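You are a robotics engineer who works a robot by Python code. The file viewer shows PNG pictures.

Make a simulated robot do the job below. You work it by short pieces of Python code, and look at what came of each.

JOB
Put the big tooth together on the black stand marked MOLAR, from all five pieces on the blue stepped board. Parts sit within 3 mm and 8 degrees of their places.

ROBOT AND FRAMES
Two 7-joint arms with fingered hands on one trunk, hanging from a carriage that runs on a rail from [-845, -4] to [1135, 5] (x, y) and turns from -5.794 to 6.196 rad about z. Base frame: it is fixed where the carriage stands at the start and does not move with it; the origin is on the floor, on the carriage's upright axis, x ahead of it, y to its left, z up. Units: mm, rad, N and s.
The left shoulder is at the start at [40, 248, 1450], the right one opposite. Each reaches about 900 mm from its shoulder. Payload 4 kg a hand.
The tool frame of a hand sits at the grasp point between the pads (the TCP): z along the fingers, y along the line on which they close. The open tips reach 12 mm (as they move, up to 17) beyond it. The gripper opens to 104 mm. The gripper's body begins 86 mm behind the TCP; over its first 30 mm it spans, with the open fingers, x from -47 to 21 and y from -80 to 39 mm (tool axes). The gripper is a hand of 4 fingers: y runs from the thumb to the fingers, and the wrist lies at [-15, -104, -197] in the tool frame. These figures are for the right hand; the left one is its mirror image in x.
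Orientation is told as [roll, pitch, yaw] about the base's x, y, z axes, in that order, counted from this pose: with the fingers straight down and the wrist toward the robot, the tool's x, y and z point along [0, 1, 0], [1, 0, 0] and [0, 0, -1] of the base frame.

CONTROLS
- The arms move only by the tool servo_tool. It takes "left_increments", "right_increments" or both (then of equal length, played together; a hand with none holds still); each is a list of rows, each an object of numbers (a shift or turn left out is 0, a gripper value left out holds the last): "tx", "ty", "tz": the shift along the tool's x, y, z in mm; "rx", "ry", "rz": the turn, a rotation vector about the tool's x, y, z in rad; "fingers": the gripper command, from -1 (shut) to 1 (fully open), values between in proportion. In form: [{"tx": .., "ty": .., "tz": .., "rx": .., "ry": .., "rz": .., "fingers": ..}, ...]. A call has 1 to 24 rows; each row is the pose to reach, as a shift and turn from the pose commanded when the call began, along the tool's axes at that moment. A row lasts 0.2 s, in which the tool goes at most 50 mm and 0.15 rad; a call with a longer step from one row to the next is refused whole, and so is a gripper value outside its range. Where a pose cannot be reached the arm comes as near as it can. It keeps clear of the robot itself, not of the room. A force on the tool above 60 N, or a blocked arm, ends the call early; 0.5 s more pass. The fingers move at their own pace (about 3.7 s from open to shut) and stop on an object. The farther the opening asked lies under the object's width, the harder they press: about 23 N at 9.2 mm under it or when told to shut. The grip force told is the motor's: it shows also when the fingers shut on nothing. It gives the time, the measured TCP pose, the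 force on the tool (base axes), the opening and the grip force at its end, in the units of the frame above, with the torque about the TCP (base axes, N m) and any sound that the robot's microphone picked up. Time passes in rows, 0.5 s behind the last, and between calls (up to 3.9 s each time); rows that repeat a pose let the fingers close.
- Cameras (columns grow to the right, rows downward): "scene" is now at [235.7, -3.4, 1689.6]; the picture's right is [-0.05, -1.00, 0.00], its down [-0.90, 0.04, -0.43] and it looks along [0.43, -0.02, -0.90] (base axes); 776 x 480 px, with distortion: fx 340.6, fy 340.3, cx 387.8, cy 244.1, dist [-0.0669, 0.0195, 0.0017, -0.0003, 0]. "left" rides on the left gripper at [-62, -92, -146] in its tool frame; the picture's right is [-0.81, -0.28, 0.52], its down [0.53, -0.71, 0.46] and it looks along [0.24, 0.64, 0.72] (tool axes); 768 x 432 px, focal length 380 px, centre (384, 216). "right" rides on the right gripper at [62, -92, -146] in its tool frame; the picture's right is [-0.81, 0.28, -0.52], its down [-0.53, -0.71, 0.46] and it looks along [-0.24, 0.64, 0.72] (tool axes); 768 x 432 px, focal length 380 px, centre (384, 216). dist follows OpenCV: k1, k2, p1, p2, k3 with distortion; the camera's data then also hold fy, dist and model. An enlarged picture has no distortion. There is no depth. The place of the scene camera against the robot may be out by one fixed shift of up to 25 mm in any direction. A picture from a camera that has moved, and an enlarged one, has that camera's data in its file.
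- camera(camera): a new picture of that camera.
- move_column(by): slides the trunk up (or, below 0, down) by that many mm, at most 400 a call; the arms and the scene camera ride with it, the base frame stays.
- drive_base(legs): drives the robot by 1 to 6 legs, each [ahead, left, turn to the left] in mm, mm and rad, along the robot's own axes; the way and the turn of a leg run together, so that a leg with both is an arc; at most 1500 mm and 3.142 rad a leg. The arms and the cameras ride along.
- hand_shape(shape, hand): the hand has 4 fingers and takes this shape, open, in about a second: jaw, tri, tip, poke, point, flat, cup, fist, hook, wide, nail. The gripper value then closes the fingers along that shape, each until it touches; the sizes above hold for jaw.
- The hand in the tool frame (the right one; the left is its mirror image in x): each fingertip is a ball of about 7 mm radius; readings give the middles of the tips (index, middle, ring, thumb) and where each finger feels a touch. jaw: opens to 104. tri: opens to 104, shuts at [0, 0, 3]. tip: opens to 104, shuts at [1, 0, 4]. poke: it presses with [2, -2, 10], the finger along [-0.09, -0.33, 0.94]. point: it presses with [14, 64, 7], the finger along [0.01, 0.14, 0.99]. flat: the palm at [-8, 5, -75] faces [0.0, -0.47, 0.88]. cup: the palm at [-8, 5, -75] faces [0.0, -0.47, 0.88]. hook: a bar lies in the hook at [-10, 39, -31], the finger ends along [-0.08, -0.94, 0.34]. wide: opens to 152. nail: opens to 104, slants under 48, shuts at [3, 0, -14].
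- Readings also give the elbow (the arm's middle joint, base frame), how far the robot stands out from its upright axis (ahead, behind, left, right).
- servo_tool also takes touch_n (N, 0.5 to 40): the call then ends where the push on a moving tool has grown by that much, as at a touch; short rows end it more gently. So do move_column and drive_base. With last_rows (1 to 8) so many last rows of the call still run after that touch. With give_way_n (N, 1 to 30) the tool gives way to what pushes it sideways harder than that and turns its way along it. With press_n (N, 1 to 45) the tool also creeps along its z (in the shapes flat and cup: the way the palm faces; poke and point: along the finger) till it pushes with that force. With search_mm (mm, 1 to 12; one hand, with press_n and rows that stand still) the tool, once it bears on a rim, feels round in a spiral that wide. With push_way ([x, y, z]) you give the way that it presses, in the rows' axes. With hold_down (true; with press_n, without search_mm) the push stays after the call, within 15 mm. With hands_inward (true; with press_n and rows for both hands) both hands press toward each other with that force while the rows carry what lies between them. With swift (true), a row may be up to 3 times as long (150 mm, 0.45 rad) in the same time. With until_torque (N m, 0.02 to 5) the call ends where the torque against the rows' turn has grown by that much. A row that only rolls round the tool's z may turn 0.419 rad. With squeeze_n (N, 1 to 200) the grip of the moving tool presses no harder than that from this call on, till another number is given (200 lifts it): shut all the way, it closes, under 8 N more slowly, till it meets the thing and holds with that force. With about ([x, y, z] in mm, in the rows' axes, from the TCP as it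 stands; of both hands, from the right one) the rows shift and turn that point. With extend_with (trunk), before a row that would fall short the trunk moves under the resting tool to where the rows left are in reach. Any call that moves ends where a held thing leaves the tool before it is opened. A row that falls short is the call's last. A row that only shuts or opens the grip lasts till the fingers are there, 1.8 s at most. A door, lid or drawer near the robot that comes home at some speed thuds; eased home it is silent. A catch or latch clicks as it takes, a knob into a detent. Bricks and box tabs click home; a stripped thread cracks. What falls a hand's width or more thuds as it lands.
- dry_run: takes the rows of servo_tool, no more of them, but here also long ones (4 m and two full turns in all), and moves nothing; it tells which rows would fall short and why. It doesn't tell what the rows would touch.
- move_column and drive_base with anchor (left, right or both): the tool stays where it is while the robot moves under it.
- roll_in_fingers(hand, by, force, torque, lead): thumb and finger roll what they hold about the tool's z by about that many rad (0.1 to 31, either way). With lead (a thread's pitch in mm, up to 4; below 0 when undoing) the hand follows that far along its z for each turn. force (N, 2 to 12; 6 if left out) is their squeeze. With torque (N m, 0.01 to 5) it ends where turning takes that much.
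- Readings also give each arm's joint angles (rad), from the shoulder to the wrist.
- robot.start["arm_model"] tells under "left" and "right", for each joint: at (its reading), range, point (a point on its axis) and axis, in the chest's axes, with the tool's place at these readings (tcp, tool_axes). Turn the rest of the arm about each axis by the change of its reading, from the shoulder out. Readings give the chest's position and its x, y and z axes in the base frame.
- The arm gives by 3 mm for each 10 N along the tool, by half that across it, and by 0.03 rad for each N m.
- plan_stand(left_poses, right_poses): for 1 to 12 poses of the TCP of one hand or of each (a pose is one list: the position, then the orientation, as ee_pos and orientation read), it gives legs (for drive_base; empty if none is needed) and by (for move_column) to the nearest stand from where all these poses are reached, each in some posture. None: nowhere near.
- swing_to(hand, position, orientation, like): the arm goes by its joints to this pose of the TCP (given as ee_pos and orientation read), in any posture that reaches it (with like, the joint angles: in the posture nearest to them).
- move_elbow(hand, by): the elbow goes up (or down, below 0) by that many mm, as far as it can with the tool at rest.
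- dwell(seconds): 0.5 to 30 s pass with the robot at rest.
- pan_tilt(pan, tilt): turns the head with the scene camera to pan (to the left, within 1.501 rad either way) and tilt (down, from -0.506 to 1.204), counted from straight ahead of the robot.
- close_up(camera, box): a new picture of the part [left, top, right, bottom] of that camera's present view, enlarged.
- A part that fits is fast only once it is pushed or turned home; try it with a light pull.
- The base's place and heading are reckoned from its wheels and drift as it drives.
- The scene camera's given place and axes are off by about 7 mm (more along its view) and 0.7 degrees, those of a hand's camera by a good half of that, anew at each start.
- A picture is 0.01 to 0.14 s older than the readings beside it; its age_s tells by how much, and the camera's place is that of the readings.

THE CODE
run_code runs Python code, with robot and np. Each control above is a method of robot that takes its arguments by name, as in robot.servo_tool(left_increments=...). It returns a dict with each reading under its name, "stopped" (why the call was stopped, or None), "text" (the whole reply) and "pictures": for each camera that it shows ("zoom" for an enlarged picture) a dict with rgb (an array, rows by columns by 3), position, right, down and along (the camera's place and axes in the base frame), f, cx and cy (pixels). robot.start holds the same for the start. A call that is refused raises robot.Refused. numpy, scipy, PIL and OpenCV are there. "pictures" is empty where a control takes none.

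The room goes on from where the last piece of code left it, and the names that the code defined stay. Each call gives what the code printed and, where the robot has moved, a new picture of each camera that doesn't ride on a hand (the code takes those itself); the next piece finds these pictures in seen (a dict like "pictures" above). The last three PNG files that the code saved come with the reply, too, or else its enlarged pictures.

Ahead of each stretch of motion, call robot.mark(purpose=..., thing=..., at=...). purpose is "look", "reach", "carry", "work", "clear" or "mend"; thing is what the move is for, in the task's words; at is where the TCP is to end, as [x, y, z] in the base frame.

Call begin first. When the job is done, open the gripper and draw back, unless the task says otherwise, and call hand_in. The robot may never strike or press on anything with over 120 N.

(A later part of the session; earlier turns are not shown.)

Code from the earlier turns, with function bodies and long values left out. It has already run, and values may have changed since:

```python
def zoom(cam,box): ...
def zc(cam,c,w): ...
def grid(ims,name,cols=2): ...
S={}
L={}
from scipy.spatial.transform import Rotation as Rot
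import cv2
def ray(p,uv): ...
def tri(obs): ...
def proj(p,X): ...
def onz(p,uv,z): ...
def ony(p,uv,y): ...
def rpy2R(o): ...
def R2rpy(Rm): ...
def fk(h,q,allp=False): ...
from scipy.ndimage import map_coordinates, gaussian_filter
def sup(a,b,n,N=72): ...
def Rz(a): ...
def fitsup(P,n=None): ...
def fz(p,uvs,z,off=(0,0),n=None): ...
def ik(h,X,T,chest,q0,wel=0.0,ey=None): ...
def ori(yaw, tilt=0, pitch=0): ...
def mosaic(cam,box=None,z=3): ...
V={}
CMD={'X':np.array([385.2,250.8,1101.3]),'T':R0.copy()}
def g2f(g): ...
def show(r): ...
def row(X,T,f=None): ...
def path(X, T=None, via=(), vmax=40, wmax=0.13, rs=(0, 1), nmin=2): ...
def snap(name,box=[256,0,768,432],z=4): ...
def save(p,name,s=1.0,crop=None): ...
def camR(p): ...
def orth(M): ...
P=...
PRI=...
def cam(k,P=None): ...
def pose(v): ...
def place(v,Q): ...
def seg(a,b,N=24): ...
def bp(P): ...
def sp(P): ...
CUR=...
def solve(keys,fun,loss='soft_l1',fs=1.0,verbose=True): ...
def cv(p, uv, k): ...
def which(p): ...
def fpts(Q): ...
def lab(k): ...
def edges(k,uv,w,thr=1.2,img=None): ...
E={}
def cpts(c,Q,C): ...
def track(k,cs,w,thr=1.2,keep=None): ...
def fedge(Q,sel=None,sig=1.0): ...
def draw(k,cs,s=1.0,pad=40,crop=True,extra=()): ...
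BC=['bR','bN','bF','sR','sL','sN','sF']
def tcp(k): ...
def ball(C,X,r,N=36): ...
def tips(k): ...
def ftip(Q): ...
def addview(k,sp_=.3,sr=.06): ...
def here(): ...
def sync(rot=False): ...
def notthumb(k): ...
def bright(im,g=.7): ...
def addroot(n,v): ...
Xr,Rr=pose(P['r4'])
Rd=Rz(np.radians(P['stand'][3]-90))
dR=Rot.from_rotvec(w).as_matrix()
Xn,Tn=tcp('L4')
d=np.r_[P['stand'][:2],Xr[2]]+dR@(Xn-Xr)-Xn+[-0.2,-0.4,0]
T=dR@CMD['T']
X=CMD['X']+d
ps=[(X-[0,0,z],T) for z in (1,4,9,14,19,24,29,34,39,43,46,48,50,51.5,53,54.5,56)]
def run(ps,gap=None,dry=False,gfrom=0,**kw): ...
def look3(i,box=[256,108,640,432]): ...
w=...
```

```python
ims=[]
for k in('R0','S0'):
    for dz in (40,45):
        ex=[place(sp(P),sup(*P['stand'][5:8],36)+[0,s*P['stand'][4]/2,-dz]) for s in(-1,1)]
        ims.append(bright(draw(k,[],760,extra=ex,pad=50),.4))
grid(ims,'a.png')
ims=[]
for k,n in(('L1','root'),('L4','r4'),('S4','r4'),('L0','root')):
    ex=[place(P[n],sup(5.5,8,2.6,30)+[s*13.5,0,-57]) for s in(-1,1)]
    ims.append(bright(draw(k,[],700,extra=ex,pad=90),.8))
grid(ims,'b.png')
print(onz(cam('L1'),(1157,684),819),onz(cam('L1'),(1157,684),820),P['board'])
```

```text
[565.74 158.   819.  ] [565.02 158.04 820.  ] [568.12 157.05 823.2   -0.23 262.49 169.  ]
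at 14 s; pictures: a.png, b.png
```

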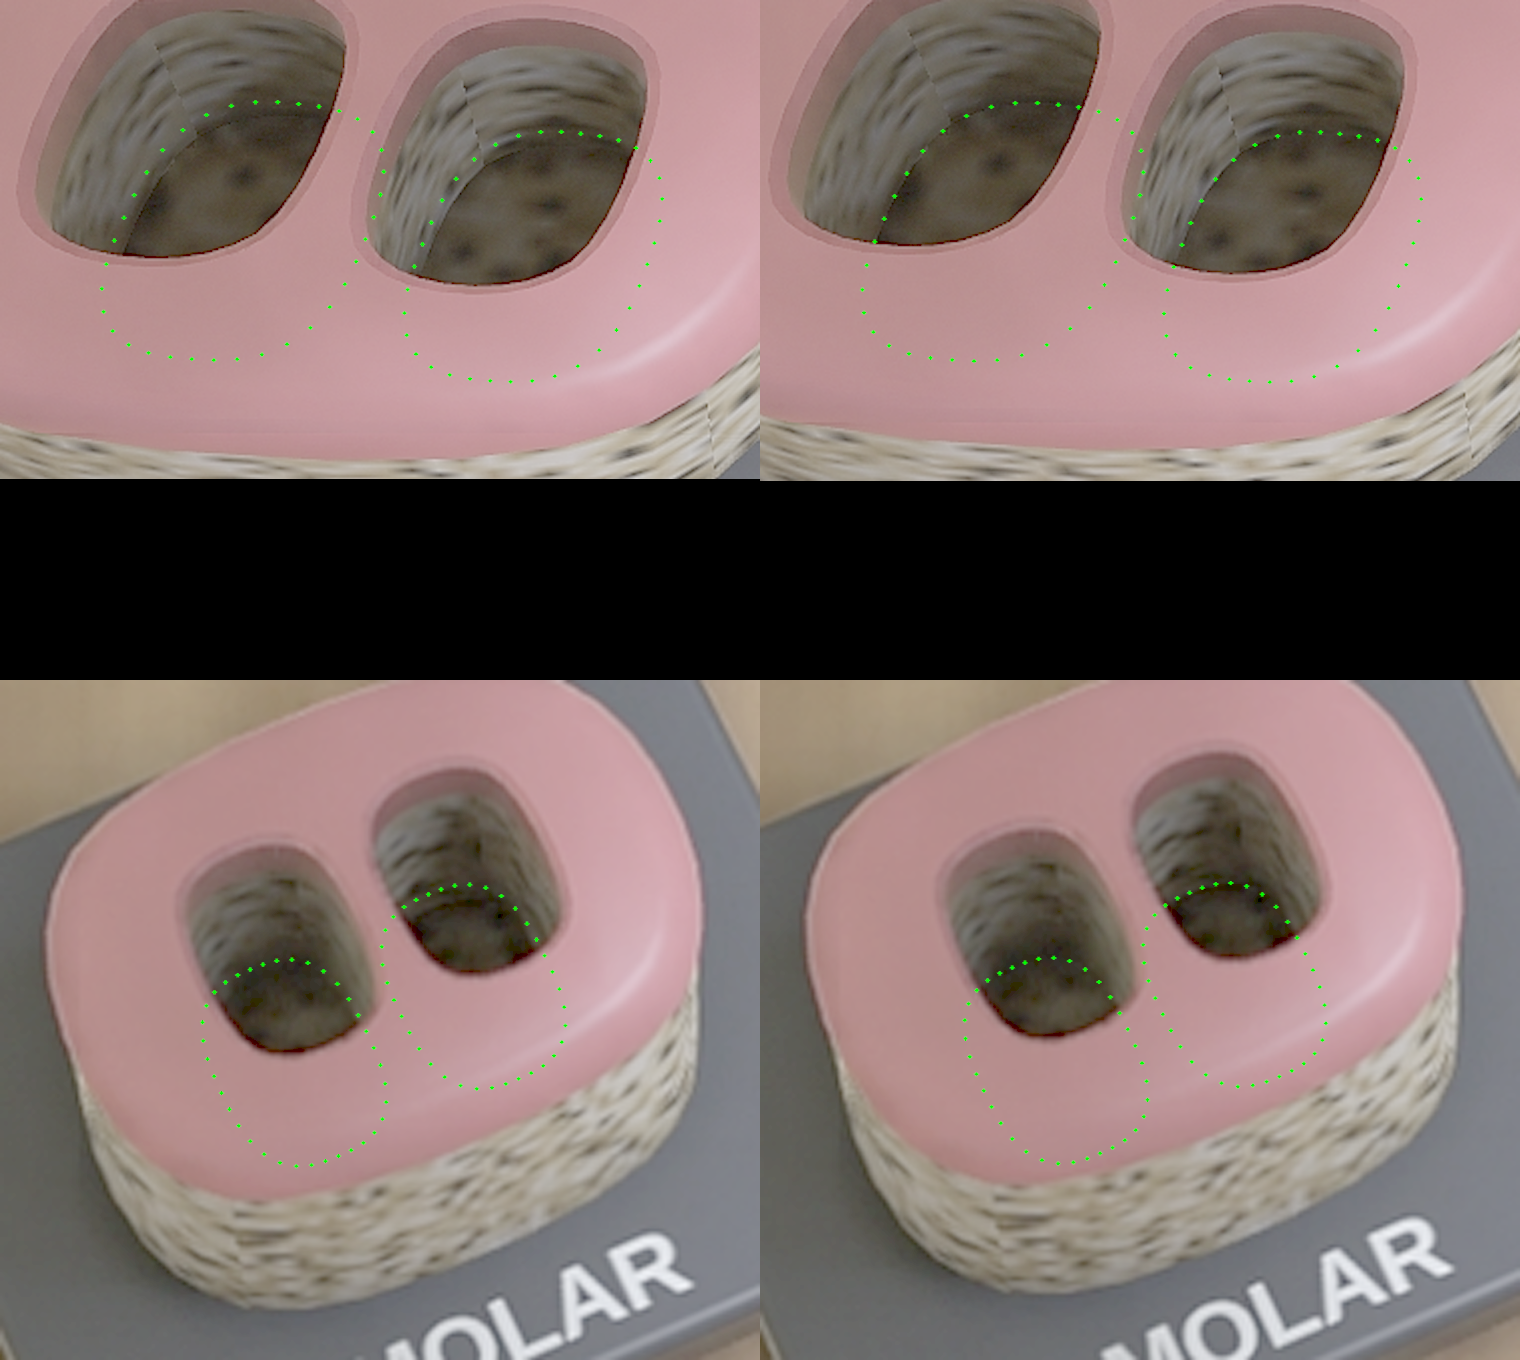

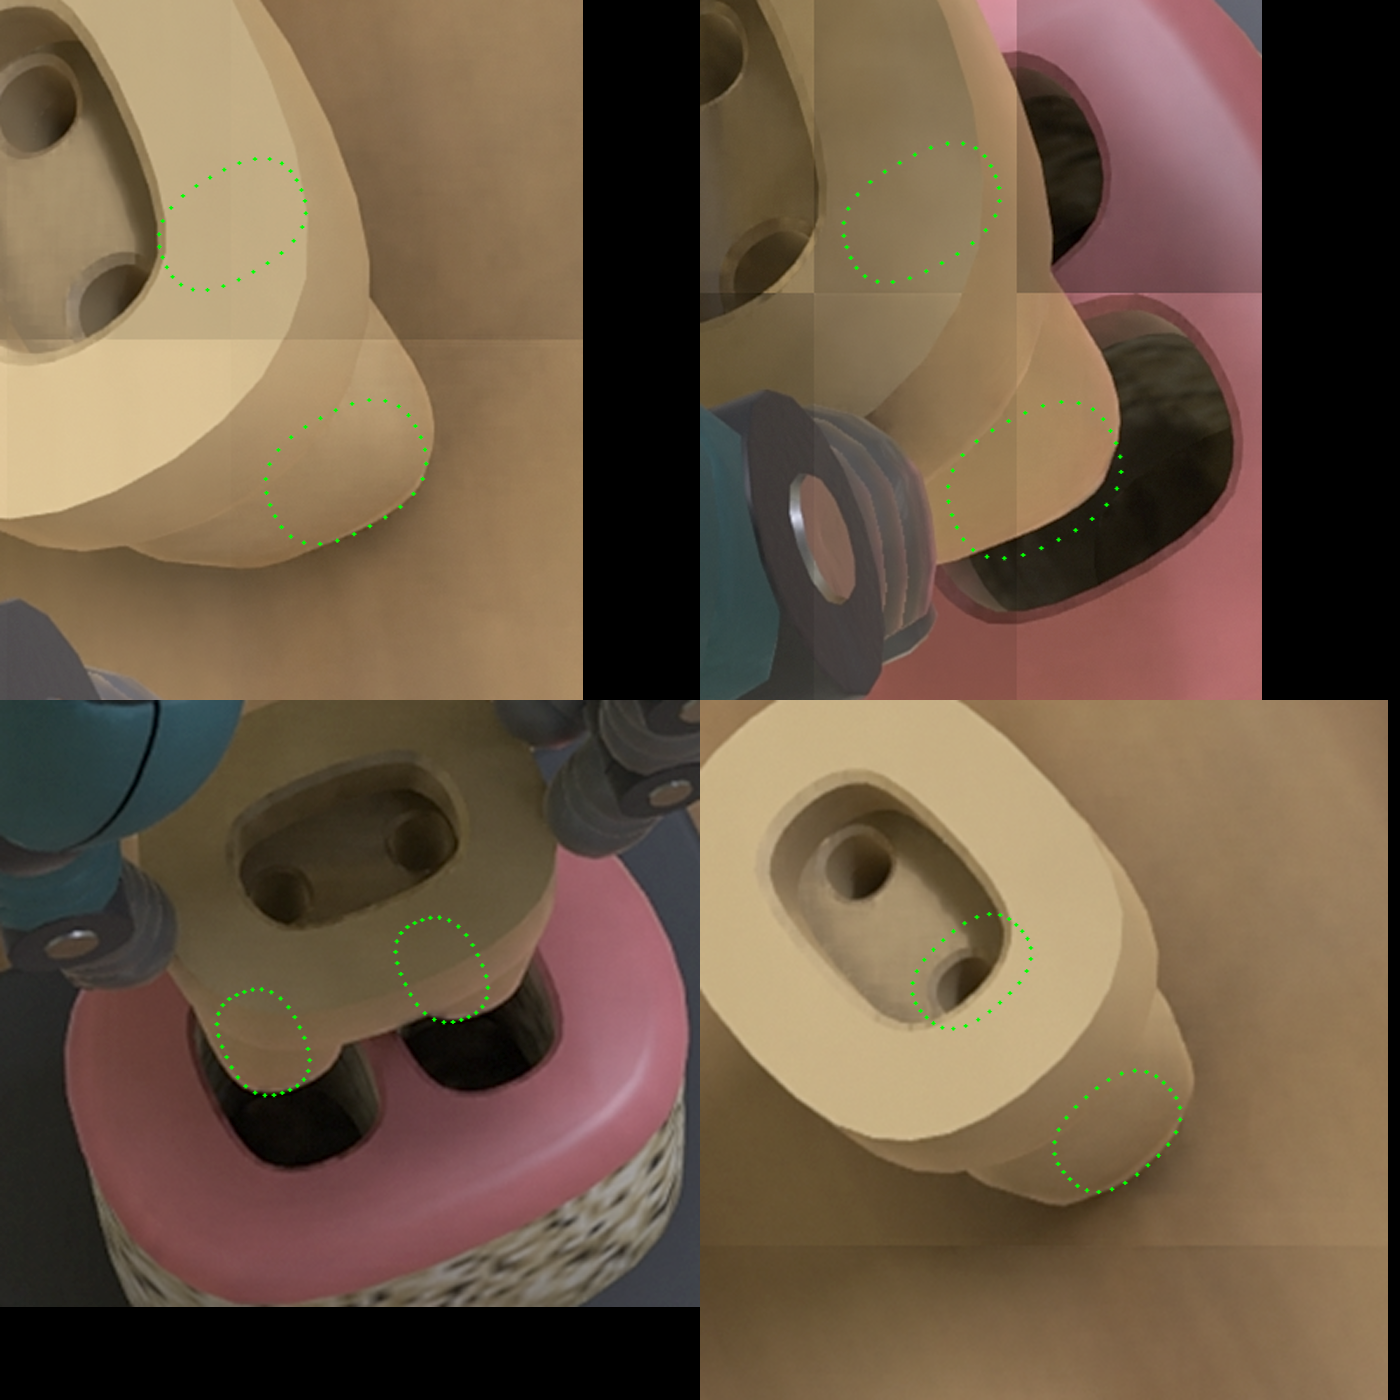

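```python
for key in [k for k in E if k[1][:2] in('n_','r6','r5')]: E.pop(key)
P['bt']=np.array([6.]);PRI['bt']=(np.array([6.]),np.array([2.]))
CUR['bNb']=lambda P:place(bp(P),seg([0,0,-P['bt'][0]],[0,P['board'][5],-P['bt'][0]]))
for k in('L0','L1','L2','S0'): track(k,['bNb'],4,keep=notthumb(k))
for (k,c),e in zip(E.keys(),fedge(P)): print(k,c,len(e),np.median(e).round(2),np.median(np.abs(e)).round(2),end=' | ')
grid([draw(k,['bN','bNb'],760,pad=20) for k in('L0','L1','L2','S0')],'a.png')
V['Sp']=S['pulp'];V['Lp0']=L['pulp']
C=[proj(cam(k),[668,288,879]) for k in('L1',)]
save(V['L1'],'b.png',4,[int(C[0][0])-130,int(C[0][1])-130,int(C[0][0])+130,int(C[0][1])+130])
grid([zoom('right',[0,110,330,296]),zc('scene',(350,240),130)],'c.png',1)
```

```text
S0 bR 21 0.73 0.88 | S0 bN 24 0.15 0.15 | S0 bF 12 -0.18 0.18 | S0 sR 24 -0.11 0.16 | S0 sL 24 0.03 0.15 | S0 sN 12 -0.03 0.06 | S0 sF 12 0.1 0.1 | S0 rt 46 -0.03 0.19 | L0 bR 19 -0.04 0.04 | L0 bN 24 0.19 0.21 | L0 bF 12 0.01 0.03 | L0 sR 23 0.01 0.12 | L0 sL 17 -0.03 0.11 | L0 sN 12 -0.0 0.06 | L0 sF 12 -0.2 0.24 | L0 rt 47 0.18 0.23 | L1 bR 17 -0.13 0.18 | L1 bN 22 -0.25 0.25 | L1 bF 10 0.42 0.42 | L1 sR 24 0.03 0.26 | L1 sL 16 -0.04 0.15 | L1 sN 3 0.11 0.11 | L1 sF 12 -0.07 0.11 | L1 rt 47 0.09 0.5 | R0 bR 10 0.11 0.37 | R0 bF 11 -0.16 0.23 | L2 bR 2 0.11 0.11 | L2 bN 18 0.07 0.1 | L2 sR 4 0.03 0.16 | L2 sL 3 0.01 0.12 | L2 rt 28 -0.17 0.59 | L4 r4t 20 -0.35 0.7 | L4 r4c 36 -0.31 0.42 | S4 r4t 29 0.03 0.38 | S4 r4c 29 0.0 0.69 | R4 r4t 14 0.24 0.41 | R4 r4c 36 0.25 0.42 | L0 k1 36 -0.25 0.29 | L0 k2 36 -0.28 0.32 | S0 k1 36 -0.11 0.27 | S0 k2 36 0.0 0.19 | R0 k1 36 0.14 0.21 | R0 k2 36 0.04 0.15 | L4 k1 14 0.41 0.65 | L4 k2 10 -0.56 0.91 | L0 rc 36 -0.08 0.2 | L1 rc 36 0.07 0.27 | L2 rc 36 0.07 0.34 | S0 rc 36 0.06 0.17 |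 L0 bNb 22 -1.7 1.7 | L1 bNb 16 -3.17 3.17 | L2 bNb 10 -3.29 3.29 | S0 bNb 24 -0.44 0.44 |
at 14 s; pictures: a.png, b.png, c.png
```

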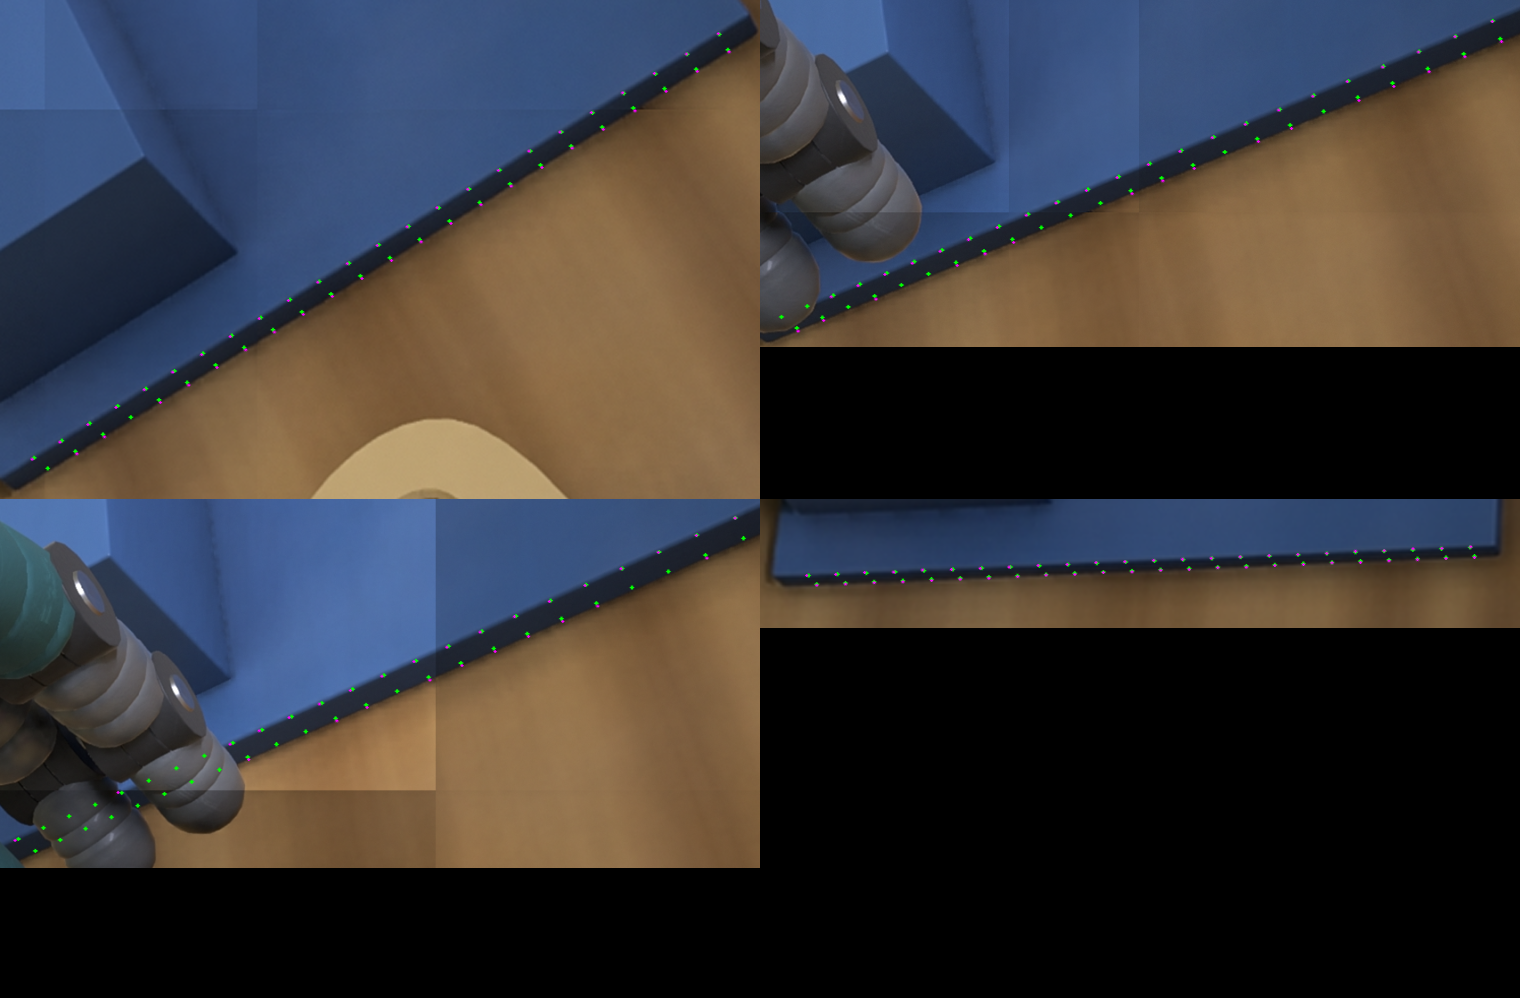

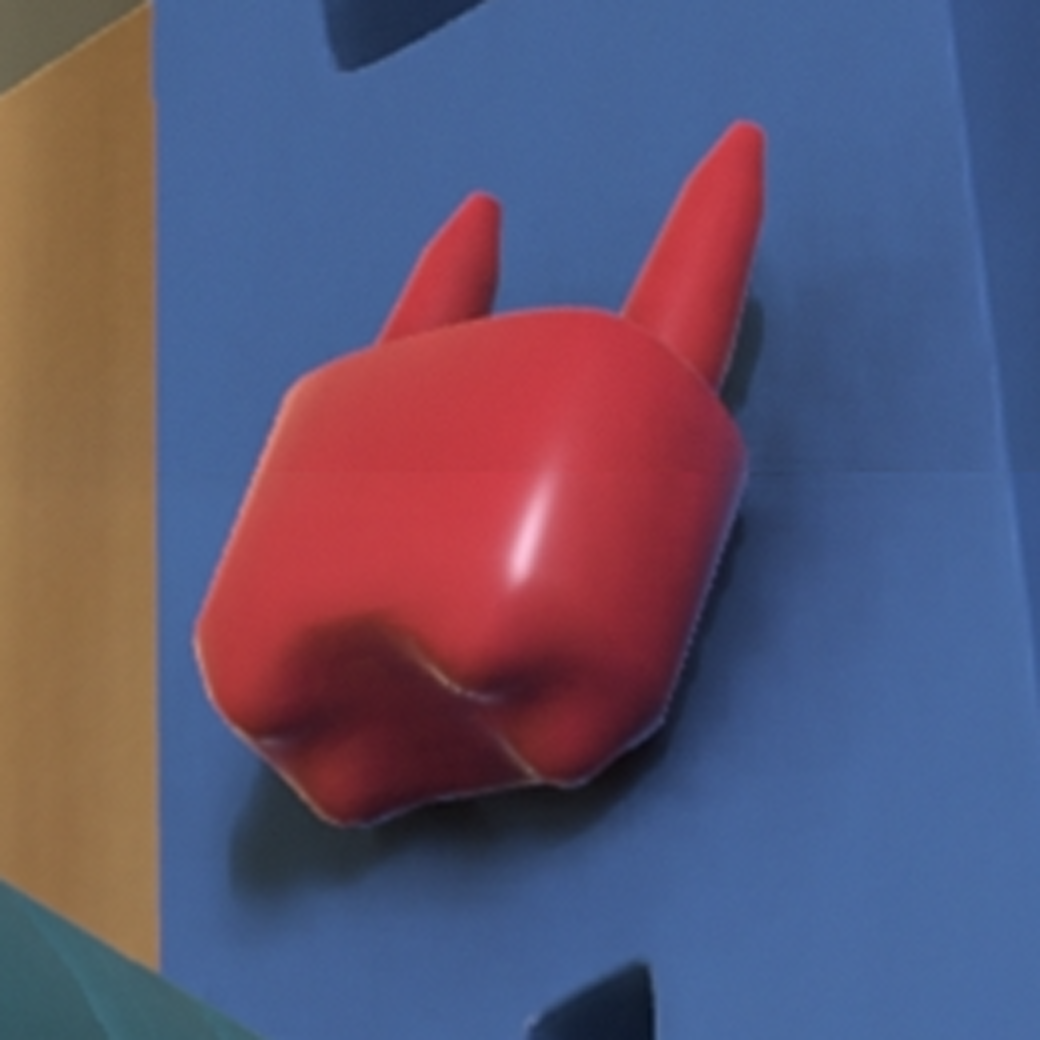

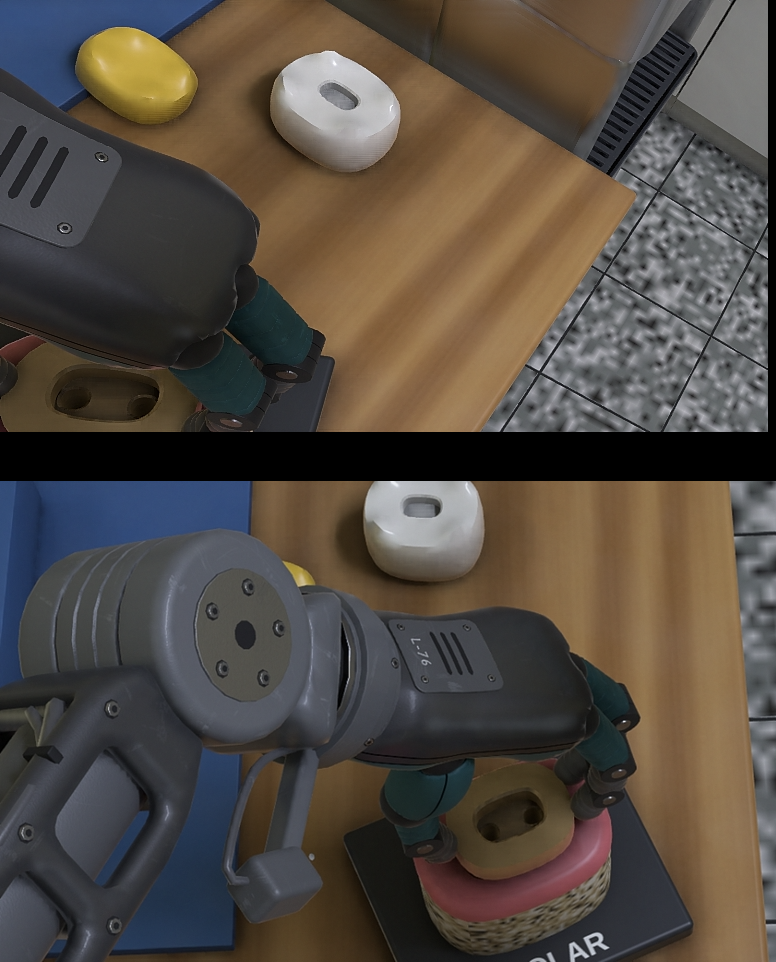

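```python
for k in('L0','L1','L2','L4'):
    PRI['v'+k]=(np.zeros(6),np.array([.9]*3+[.1]*3))
E.pop(('S0','bR'),None)
for key in [k for k in E if k[1]=='bNb']: E.pop(key)
# root top edge was at the fingertips' equator in view 4
def fgrip(Q): return [[(Q['r4'][2]-(tcp('L4')[0][2]+Q['vL4'][2]-4.0))/1.0]]
ALL=['cL','cS','cR','vL0','vL1','vL2','vL4','board','step','root','rootd','stand','r4']
solve(ALL,lambda Q:fedge(Q,sig=2)+ftip(Q)+fgrip(Q)+[Q['root'][3:5]*10],loss='soft_l1')
from scipy.spatial import ConvexHull
def sdist(H,uv):
    eq=ConvexHull(H).equations
    return (uv@eq[:,:2].T+eq[:,2]).max(1)
def pulp_parts(d):
    a,b,h,ht,Lp,s,r0,r1,r2,hx,hy=d
    body=np.concatenate([sup(a-.8,b-.8,3,40),sup(a,b,3,40)+[0,0,1],sup(a,b,3,40)+[0,0,h],sup(a-3,b-2,3,40)+[0,0,h+2.5]])
    out=[body]
    for sg in(-1,1):
        out.append(np.concatenate([sup(r0,r0,2,16),sup(r1,r1,2,16)-[0,0,Lp*.72],sup(r2,r2,2,16)-[0,0,Lp]])+[sg*s,0,0])
        for sy in(-1,1):
            q=sup(a,b,3,40);q=q[(q[:,0]*sg>4)&(q[:,1]*sy>=-.01)]+[0,0,h]
            out.append(np.concatenate([q,[[sg*4,0,h]],sup(1.5,1.2,2,10)+[sg*hx,sy*hy,ht]]))
    return out
P['pulpd']=np.array([14.2,8.8,18,25,19,10,2.9,2.2,1,9,4.5]);PRI['pulpd']=(P['pulpd'].copy(),np.array([1,1,3,3,3,1,1,1,1,2,2.]))
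REF={}
def opose(n,Q=None):
    v=(Q or P)[n];return v[:3],cv2.Rodrigues(np.radians(v[3:6]))[0]@REF[n]
def contour(k,mask,X,rad,step=4,ok=None):
    C=cam(k);c=proj(C,X);R_=rad*C['f']/((X-C['position'])@C['along'])
    yy,xx=np.mgrid[:mask.shape[0],:mask.shape[1]];m=(mask&((xx-c[0])**2+(yy-c[1])**2<R_**2)).astype(np.uint8)
    m=cv2.morphologyEx(m,cv2.MORPH_OPEN,np.ones((3,3),np.uint8))
    m2=cv2.resize(gaussian_filter(m.astype(np.float32),.8),None,fx=2,fy=2)>.5
    cs,_=cv2.findContours(m2.astype(np.uint8),cv2.RETR_EXTERNAL,cv2.CHAIN_APPROX_NONE)
    uv=np.concatenate([q[::step*2,0] for q in cs if len(q)>60]).astype(float);uv=(uv+.5)/2-.5
    g=(np.linalg.norm(uv-c,axis=1)<R_-3)&(uv.min(1)>3)&(uv[:,0]<m.shape[1]-4)&(uv[:,1]<m.shape[0]-4)
    if ok is not None:g&=ok(uv)
    return uv[g]
def redmask(k):
    im=V[k]['rgb'].astype(float);return (im[...,0]>im[...,2]*1.15)&(im[...,0]>im[...,1]*1.5)&(im[...,2]>im[...,1]*.85)
SIL={}
def fsil(Q,n,parts,sig=1.5):
    X,Rm=opose(n,Q);pp=[X+p@Rm.T for p in parts];e=[]
    for (k,m),uv in SIL.items():
        if m==n:
            C=cam(k,Q);e.append(np.min([sdist(proj(C,p),uv) for p in pp],0)/sig)
    return e
def drawsil(k,n,parts,size=700,pad=30,g=1):
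    X,Rm=opose(n);C=cam(k);U=[proj(C,X+p@Rm.T) for p in parts];A=np.concatenate(U);im=V[k]['rgb']
    a=np.maximum(A.min(0)-pad,0).astype(int);b=np.minimum(A.max(0)+pad,im.shape[1::-1]).astype(int);s=size/max(b-a)
    im=bright(cv2.resize(im[a[1]:b[1],a[0]:b[0]],None,fx=s,fy=s,interpolation=cv2.INTER_CUBIC),g).copy()
    for u in U:
        h=u[ConvexHull(u).vertices];cv2.polylines(im,[np.round(((h-a+.5)*s-.5)*8).astype(np.int32)],True,(0,255,0),1,cv2.LINE_AA,3)
    for q in SIL.get((k,n),[]): cv2.circle(im,tuple(np.round(((q-a+.5)*s-.5)*8).astype(int)),10,(0,255,255) if n[0]=='p' else (255,0,255),-1,cv2.LINE_AA,3)
    CROP[k]=(a,s)
    return im
CROP={}
yw=np.radians(68.3);ax=np.array([np.cos(yw),np.sin(yw),0]);up=np.array([-np.sin(yw),np.cos(yw),0])
REF['p0']=np.stack([ax,np.cross(up,ax),up],1);P['p0']=np.r_[np.array([693,281.5,879.5])+19*up,0,0,0]
for k in('Sp','L1'): SIL[k,'p0']=contour(k,redmask(k),P['p0'][:3],36)
SIL['Lp0','p0']=contour('Lp0',redmask('Lp0'),P['p0'][:3],36,ok=lambda uv:~((uv[:,0]<355)&(uv[:,1]>245)))
solve(['p0','pulpd'],lambda Q:fsil(Q,'p0',pulp_parts(Q['pulpd'])))
print('step top',P['board'][2]+P['step'][2]);print(opose('p0')[1])
grid([drawsil(k,'p0',pulp_parts(P['pulpd'])) for k in('Sp','Lp0','L1')],'a.png')
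```

```text
rms 0.24 1172
  cL [-2.39  0.29  4.79  0.28 -0.14  0.35] +- [0.49 0.53 0.85 0.12 0.11 0.11]
  cS [-0.83 -6.91 -1.55  0.12 -0.16 -0.32] +- [1.86 1.85 1.41 0.14 0.14 0.11]
  cR [ 0.58  3.05  0.53  0.49 -0.04  0.02] +- [1.23 0.94 1.49 0.13 0.19 0.16]
  vL0 [ 0.03  0.02 -0.05 -0.01 -0.01 -0.  ] +- [0.55 0.6  0.65 0.08 0.07 0.07]
  vL1 [-0.19  0.2   0.37  0.03  0.06  0.01] +- [0.47 0.51 0.57 0.08 0.07 0.06]
  vL2 [ 0.03 -0.03 -0.45 -0.    0.01  0.  ] +- [0.49 0.51 0.61 0.08 0.08 0.07]
  vL4 [-0.14 -0.03  0.07 -0.04 -0.01 -0.02] +- [0.62 0.64 0.67 0.09 0.09 0.1 ]
  board [565.36 157.92 826.98   0.38 259.76 169.  ] +- [0.89 0.54 1.4  0.13 0.83 0.1 ]
  step [ 14.95 105.09  44.2  229.54  59.85] +- [0.42 0.34 0.57 0.73 0.22]
  root [472.33 248.49 880.24  -0.     0.    13.47] +- [0.66 0.59 1.12 0.1  0.1  0.35]
  rootd [26.87 22.    2.59 14.72  9.31  2.9 ] +- [0.1  0.09 0.03 0.06 0.05 0.06]
  stand [588.35  28.5  891.55  22.77  27.    15.22  10.84   2.73] +- [0.77 0.51 1.12 0.24 0.11 0.09 0.07 0.07]
  r4 [587.18  28.72 955.54   1.75   1.32 -67.47] +- [0.71 0.48 1.01 0.56 0.4  0.53]
rms 0.38 456
  p0 [674.17 289.84 880.69  -0.29   0.23  -1.7 ] +- [0.1  0.05 0.08 0.42 0.26 0.22]
  pulpd [14.16  8.88 17.9  22.84 18.94 10.05  3.55  2.37 -0.99  8.09  4.29] +- [0.06 0.1  0.14 0.12 0.19 0.05 0.07 0.05 0.1  0.12 0.15]
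step top 871.1874799765744
[[ 0.4  -0.   -0.92]
 [ 0.92 -0.01  0.4 ]
 [-0.01 -1.    0.  ]]
at 14 s; pictures: a.png
```

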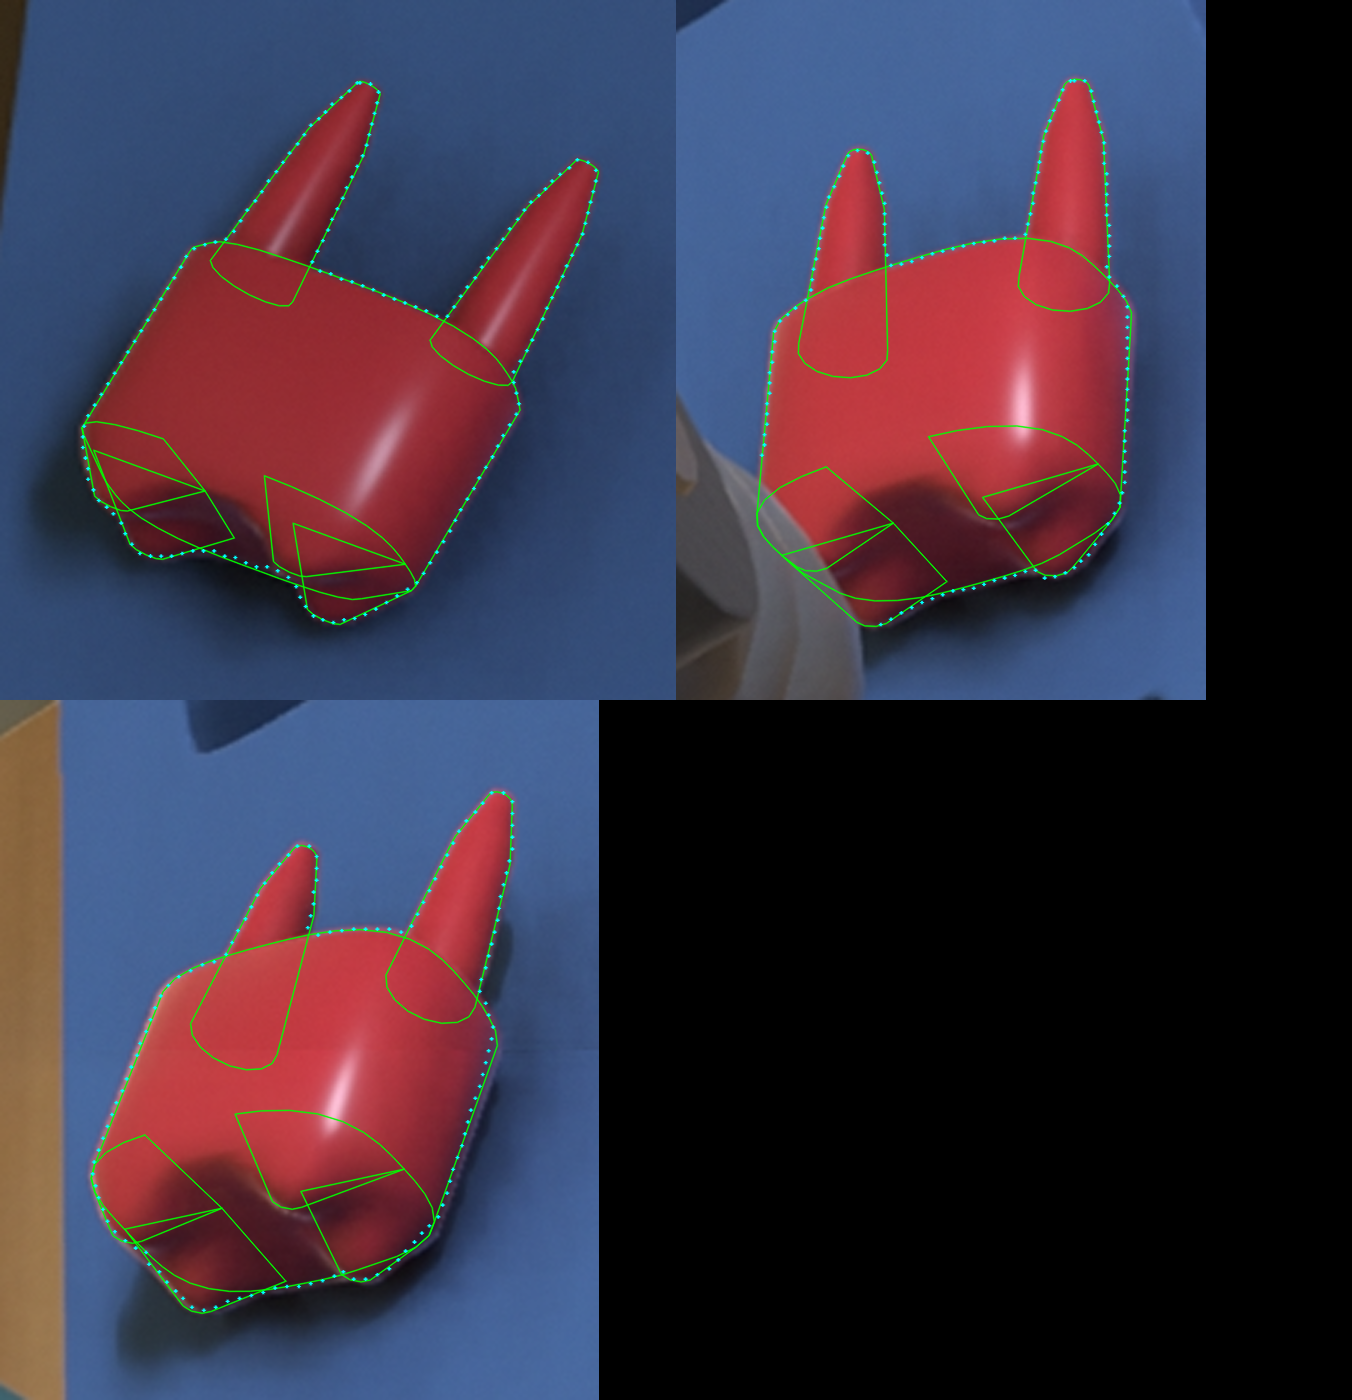

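```python
robot.mark(purpose='clear',thing='root piece',at=[590,26,945])
X=CMD['X'].copy();T=CMD['T']
r=run([(np.r_[X[:2],z],T) for z in (909,911.5,912,916,928,945)],gap=70)
Xp,Rp=opose('p0');G=Xp+13.5*Rp[:,2];G[2]=880.4
Tg=ori(66.6,-35);Xg=G-Tg@[-0.5,0,3.5]
print(Tg,Xg)
Xh=Xg-Tg[:,2]*30+[0,0,30]
ps=path(Xh,Tg,via=[CMD['X']+[0,30,50],Xh+[-30,-30,50]],wmax=0.145)
run(ps,dry=True)
q=np.array(r['left_joint angles'])
for X,T in ps[::2]+[ps[-1],(Xg,Tg)]:
    q,e,el,w=ik('left',X,T,np.array([0,0,1450.]),q);print(q,round(e,1),el.round(),w.round())
V['S7']=zc('scene',(372,258),100);V['R7']=zoom('right',[0,240,200,352])
grid([V['S7'],V['R7']],'b.png')
```

```text
t 15.8 stopped: None
 pos [589.4, 26.3, 945.6] meas-cmd [-0.62  0.46  0.6 ] rot err deg [-0.14  0.12  0.  ]
 F [-0.7, 0.5, 0.5] M [-0.01, 0.05, 0.02] gap 70.3 grip 0.1 tips [[-8.9, 42.0, 4.1], [10.0, 42.4, 2.3], [24.7, -6.6, -55.4], [0.4, -44.3, 3.4]]
 q [0.625, 0.134, -0.653, 1.002, 0.986, -1.028, -0.899] elbow [248.6, 277.1, 1200.2] out [666.0, 94.0, 353.0, 412.0] chest [-0.5, -0.2, 1450.2]
 + left joints allow a turn about the tool's z of [0.524, -1.571]
[[-0.75  0.4   0.53]
 [ 0.33  0.92 -0.23]
 [-0.57  0.   -0.82]] [659.56 296.16 882.98]
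19 every row is in reach
left fingertips at the last pose, as now bent (base frame): [[669.0, 338.0, 939.0], [655.0, 344.0, 929.0], [593.0, 317.0, 968.0], [628.0, 262.0, 934.0]]
[ 0.6   0.15 -0.64  1.04  0.97 -1.01 -0.84] 0.0 [ 243.  278. 1197.] [ 562.  138. 1141.]
[ 0.49  0.2  -0.56  1.22  0.86 -0.94 -0.59] 0.0 [ 214.  297. 1179.] [ 538.  160. 1146.]
[ 0.36  0.22 -0.45  1.37  0.73 -0.88 -0.34] 0.0 [ 179.  307. 1161.] [ 511.  188. 1146.]
[ 0.25  0.21 -0.31  1.47  0.57 -0.83 -0.12] 0.0 [ 147.  305. 1147.] [ 488.  215. 1143.]
[ 0.16  0.14 -0.17  1.52  0.41 -0.79  0.08] 0.0 [ 121.  290. 1137.] [ 470.  239. 1137.]
[ 0.11  0.05 -0.02  1.54  0.24 -0.75  0.26] 0.0 [ 106.  263. 1131.] [ 459.  257. 1129.]
[ 0.11 -0.07  0.13  1.52  0.04 -0.71  0.44] 0.0 [ 106.  228. 1131.] [ 456.  268. 1120.]
[ 0.16 -0.21  0.28  1.47 -0.19 -0.66  0.64] 0.0 [ 120.  190. 1139.] [ 462.  271. 1109.]
[ 0.26 -0.33  0.45  1.37 -0.49 -0.61  0.92] 0.0 [ 146.  157. 1156.] [ 477.  264. 1097.]
[ 0.32 -0.37  0.53  1.31 -0.67 -0.59  1.11] 0.0 [ 161.  145. 1166.] [ 487.  257. 1090.]
[ 0.32 -0.37  0.53  1.31 -0.67 -0.59  1.11] 0.0 [ 161.  145. 1166.] [ 487.  257. 1090.]
[ 0.41 -0.31  0.59  1.01 -0.87 -0.43  1.34] 0.0 [ 188.  166. 1172.] [ 503.  250. 1036.]
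at 16 s; pictures: scene, b.png
```

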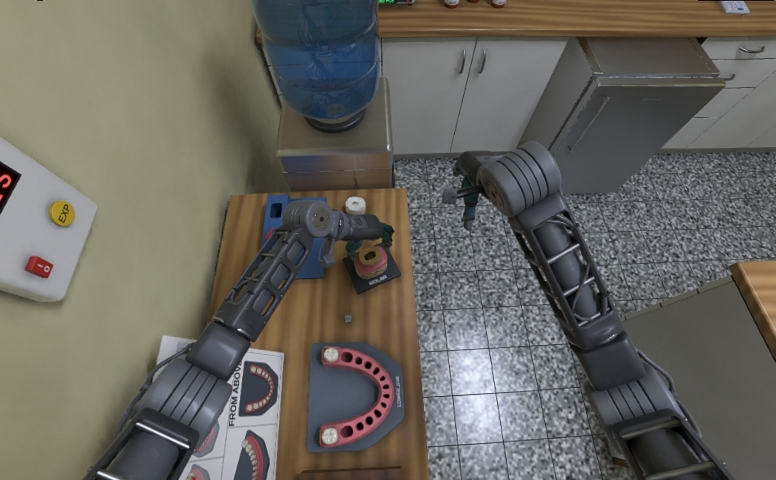

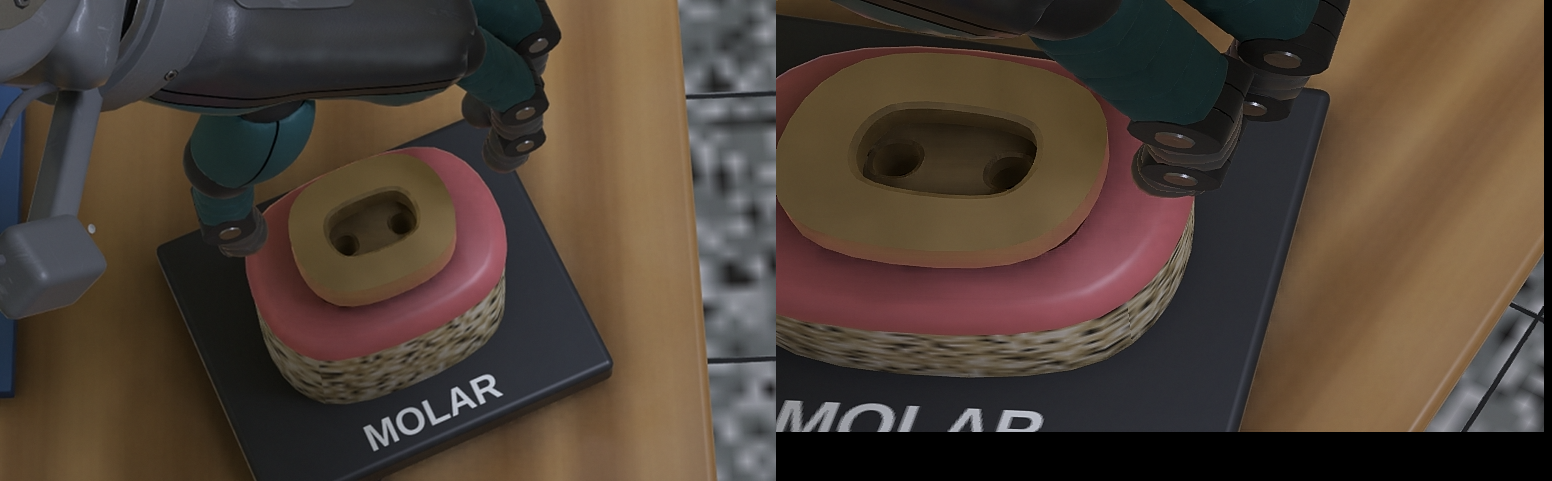

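```python
robot.mark(purpose='reach',thing='red pulp piece',at=Xg.round(1).tolist())
show(robot.hand_shape(shape='tip',hand='left'))
look3(7,[192,0,640,432])
r=run(ps,gap=50)
sync()
snap('L8',[192,0,768,432],4);addview('L8',.9,.1)
V['S8']=zc('scene',(265,238),100)
grid([cv2.resize(V['L7']['rgb'],None,fx=.42,fy=.42),V['S7'],V['R7'],V['S8']],'a.png')
save(draw('L8',BC,0.55,crop=False),'b.png')
```

```text
t 16.7 stopped: None
 pos [589.9, 26.3, 945.8] meas-cmd [-0.12  0.46  0.8 ] rot err deg [-0.14  0.12  0.  ]
 F [-0.2, -0.1, -0.4] M [0.0, -0.04, 0.0] gap 92.2 grip 0.1 tips [[-1.0, 57.1, 2.1], [8.8, -4.4, -41.5], [24.7, -6.6, -55.4], [0.1, -58.8, 0.2]]
 q [0.627, 0.134, -0.651, 1.0, 0.988, -1.028, -0.901] elbow [248.1, 273.8, 1199.7] out [666.0, 94.0, 352.0, 412.0] chest [-0.4, -0.1, 1450.2]
t 24.0 stopped: None
 pos [643.8, 302.7, 936.7] meas-cmd [ 0.03 -0.29 -0.85] rot err deg [-0.13 -0.01 -0.14]
 F [0.8, 0.1, -0.2] M [0.0, 0.0, 0.03] gap 48.8 grip 0.0 tips [[-0.7, 31.6, 3.8], [9.0, -3.7, -46.9], [25.3, -7.6, -55.4], [-0.5, -32.2, 2.3]]
 q [0.215, 0.122, -0.126, 1.312, -0.457, -0.848, 1.712] elbow [138.3, 286.1, 1140.5] out [669.0, 94.0, 369.0, 412.0] chest [-0.4, -0.1, 1450.2]
 + left joints allow a turn about the tool's z of [6.283, -2.443]
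settled [643.1  302.47 936.38] minus cmd [-0.67 -0.52 -1.17] [-0.18  0.22 -0.07]
at 24 s; pictures: scene, a.png, b.png
```

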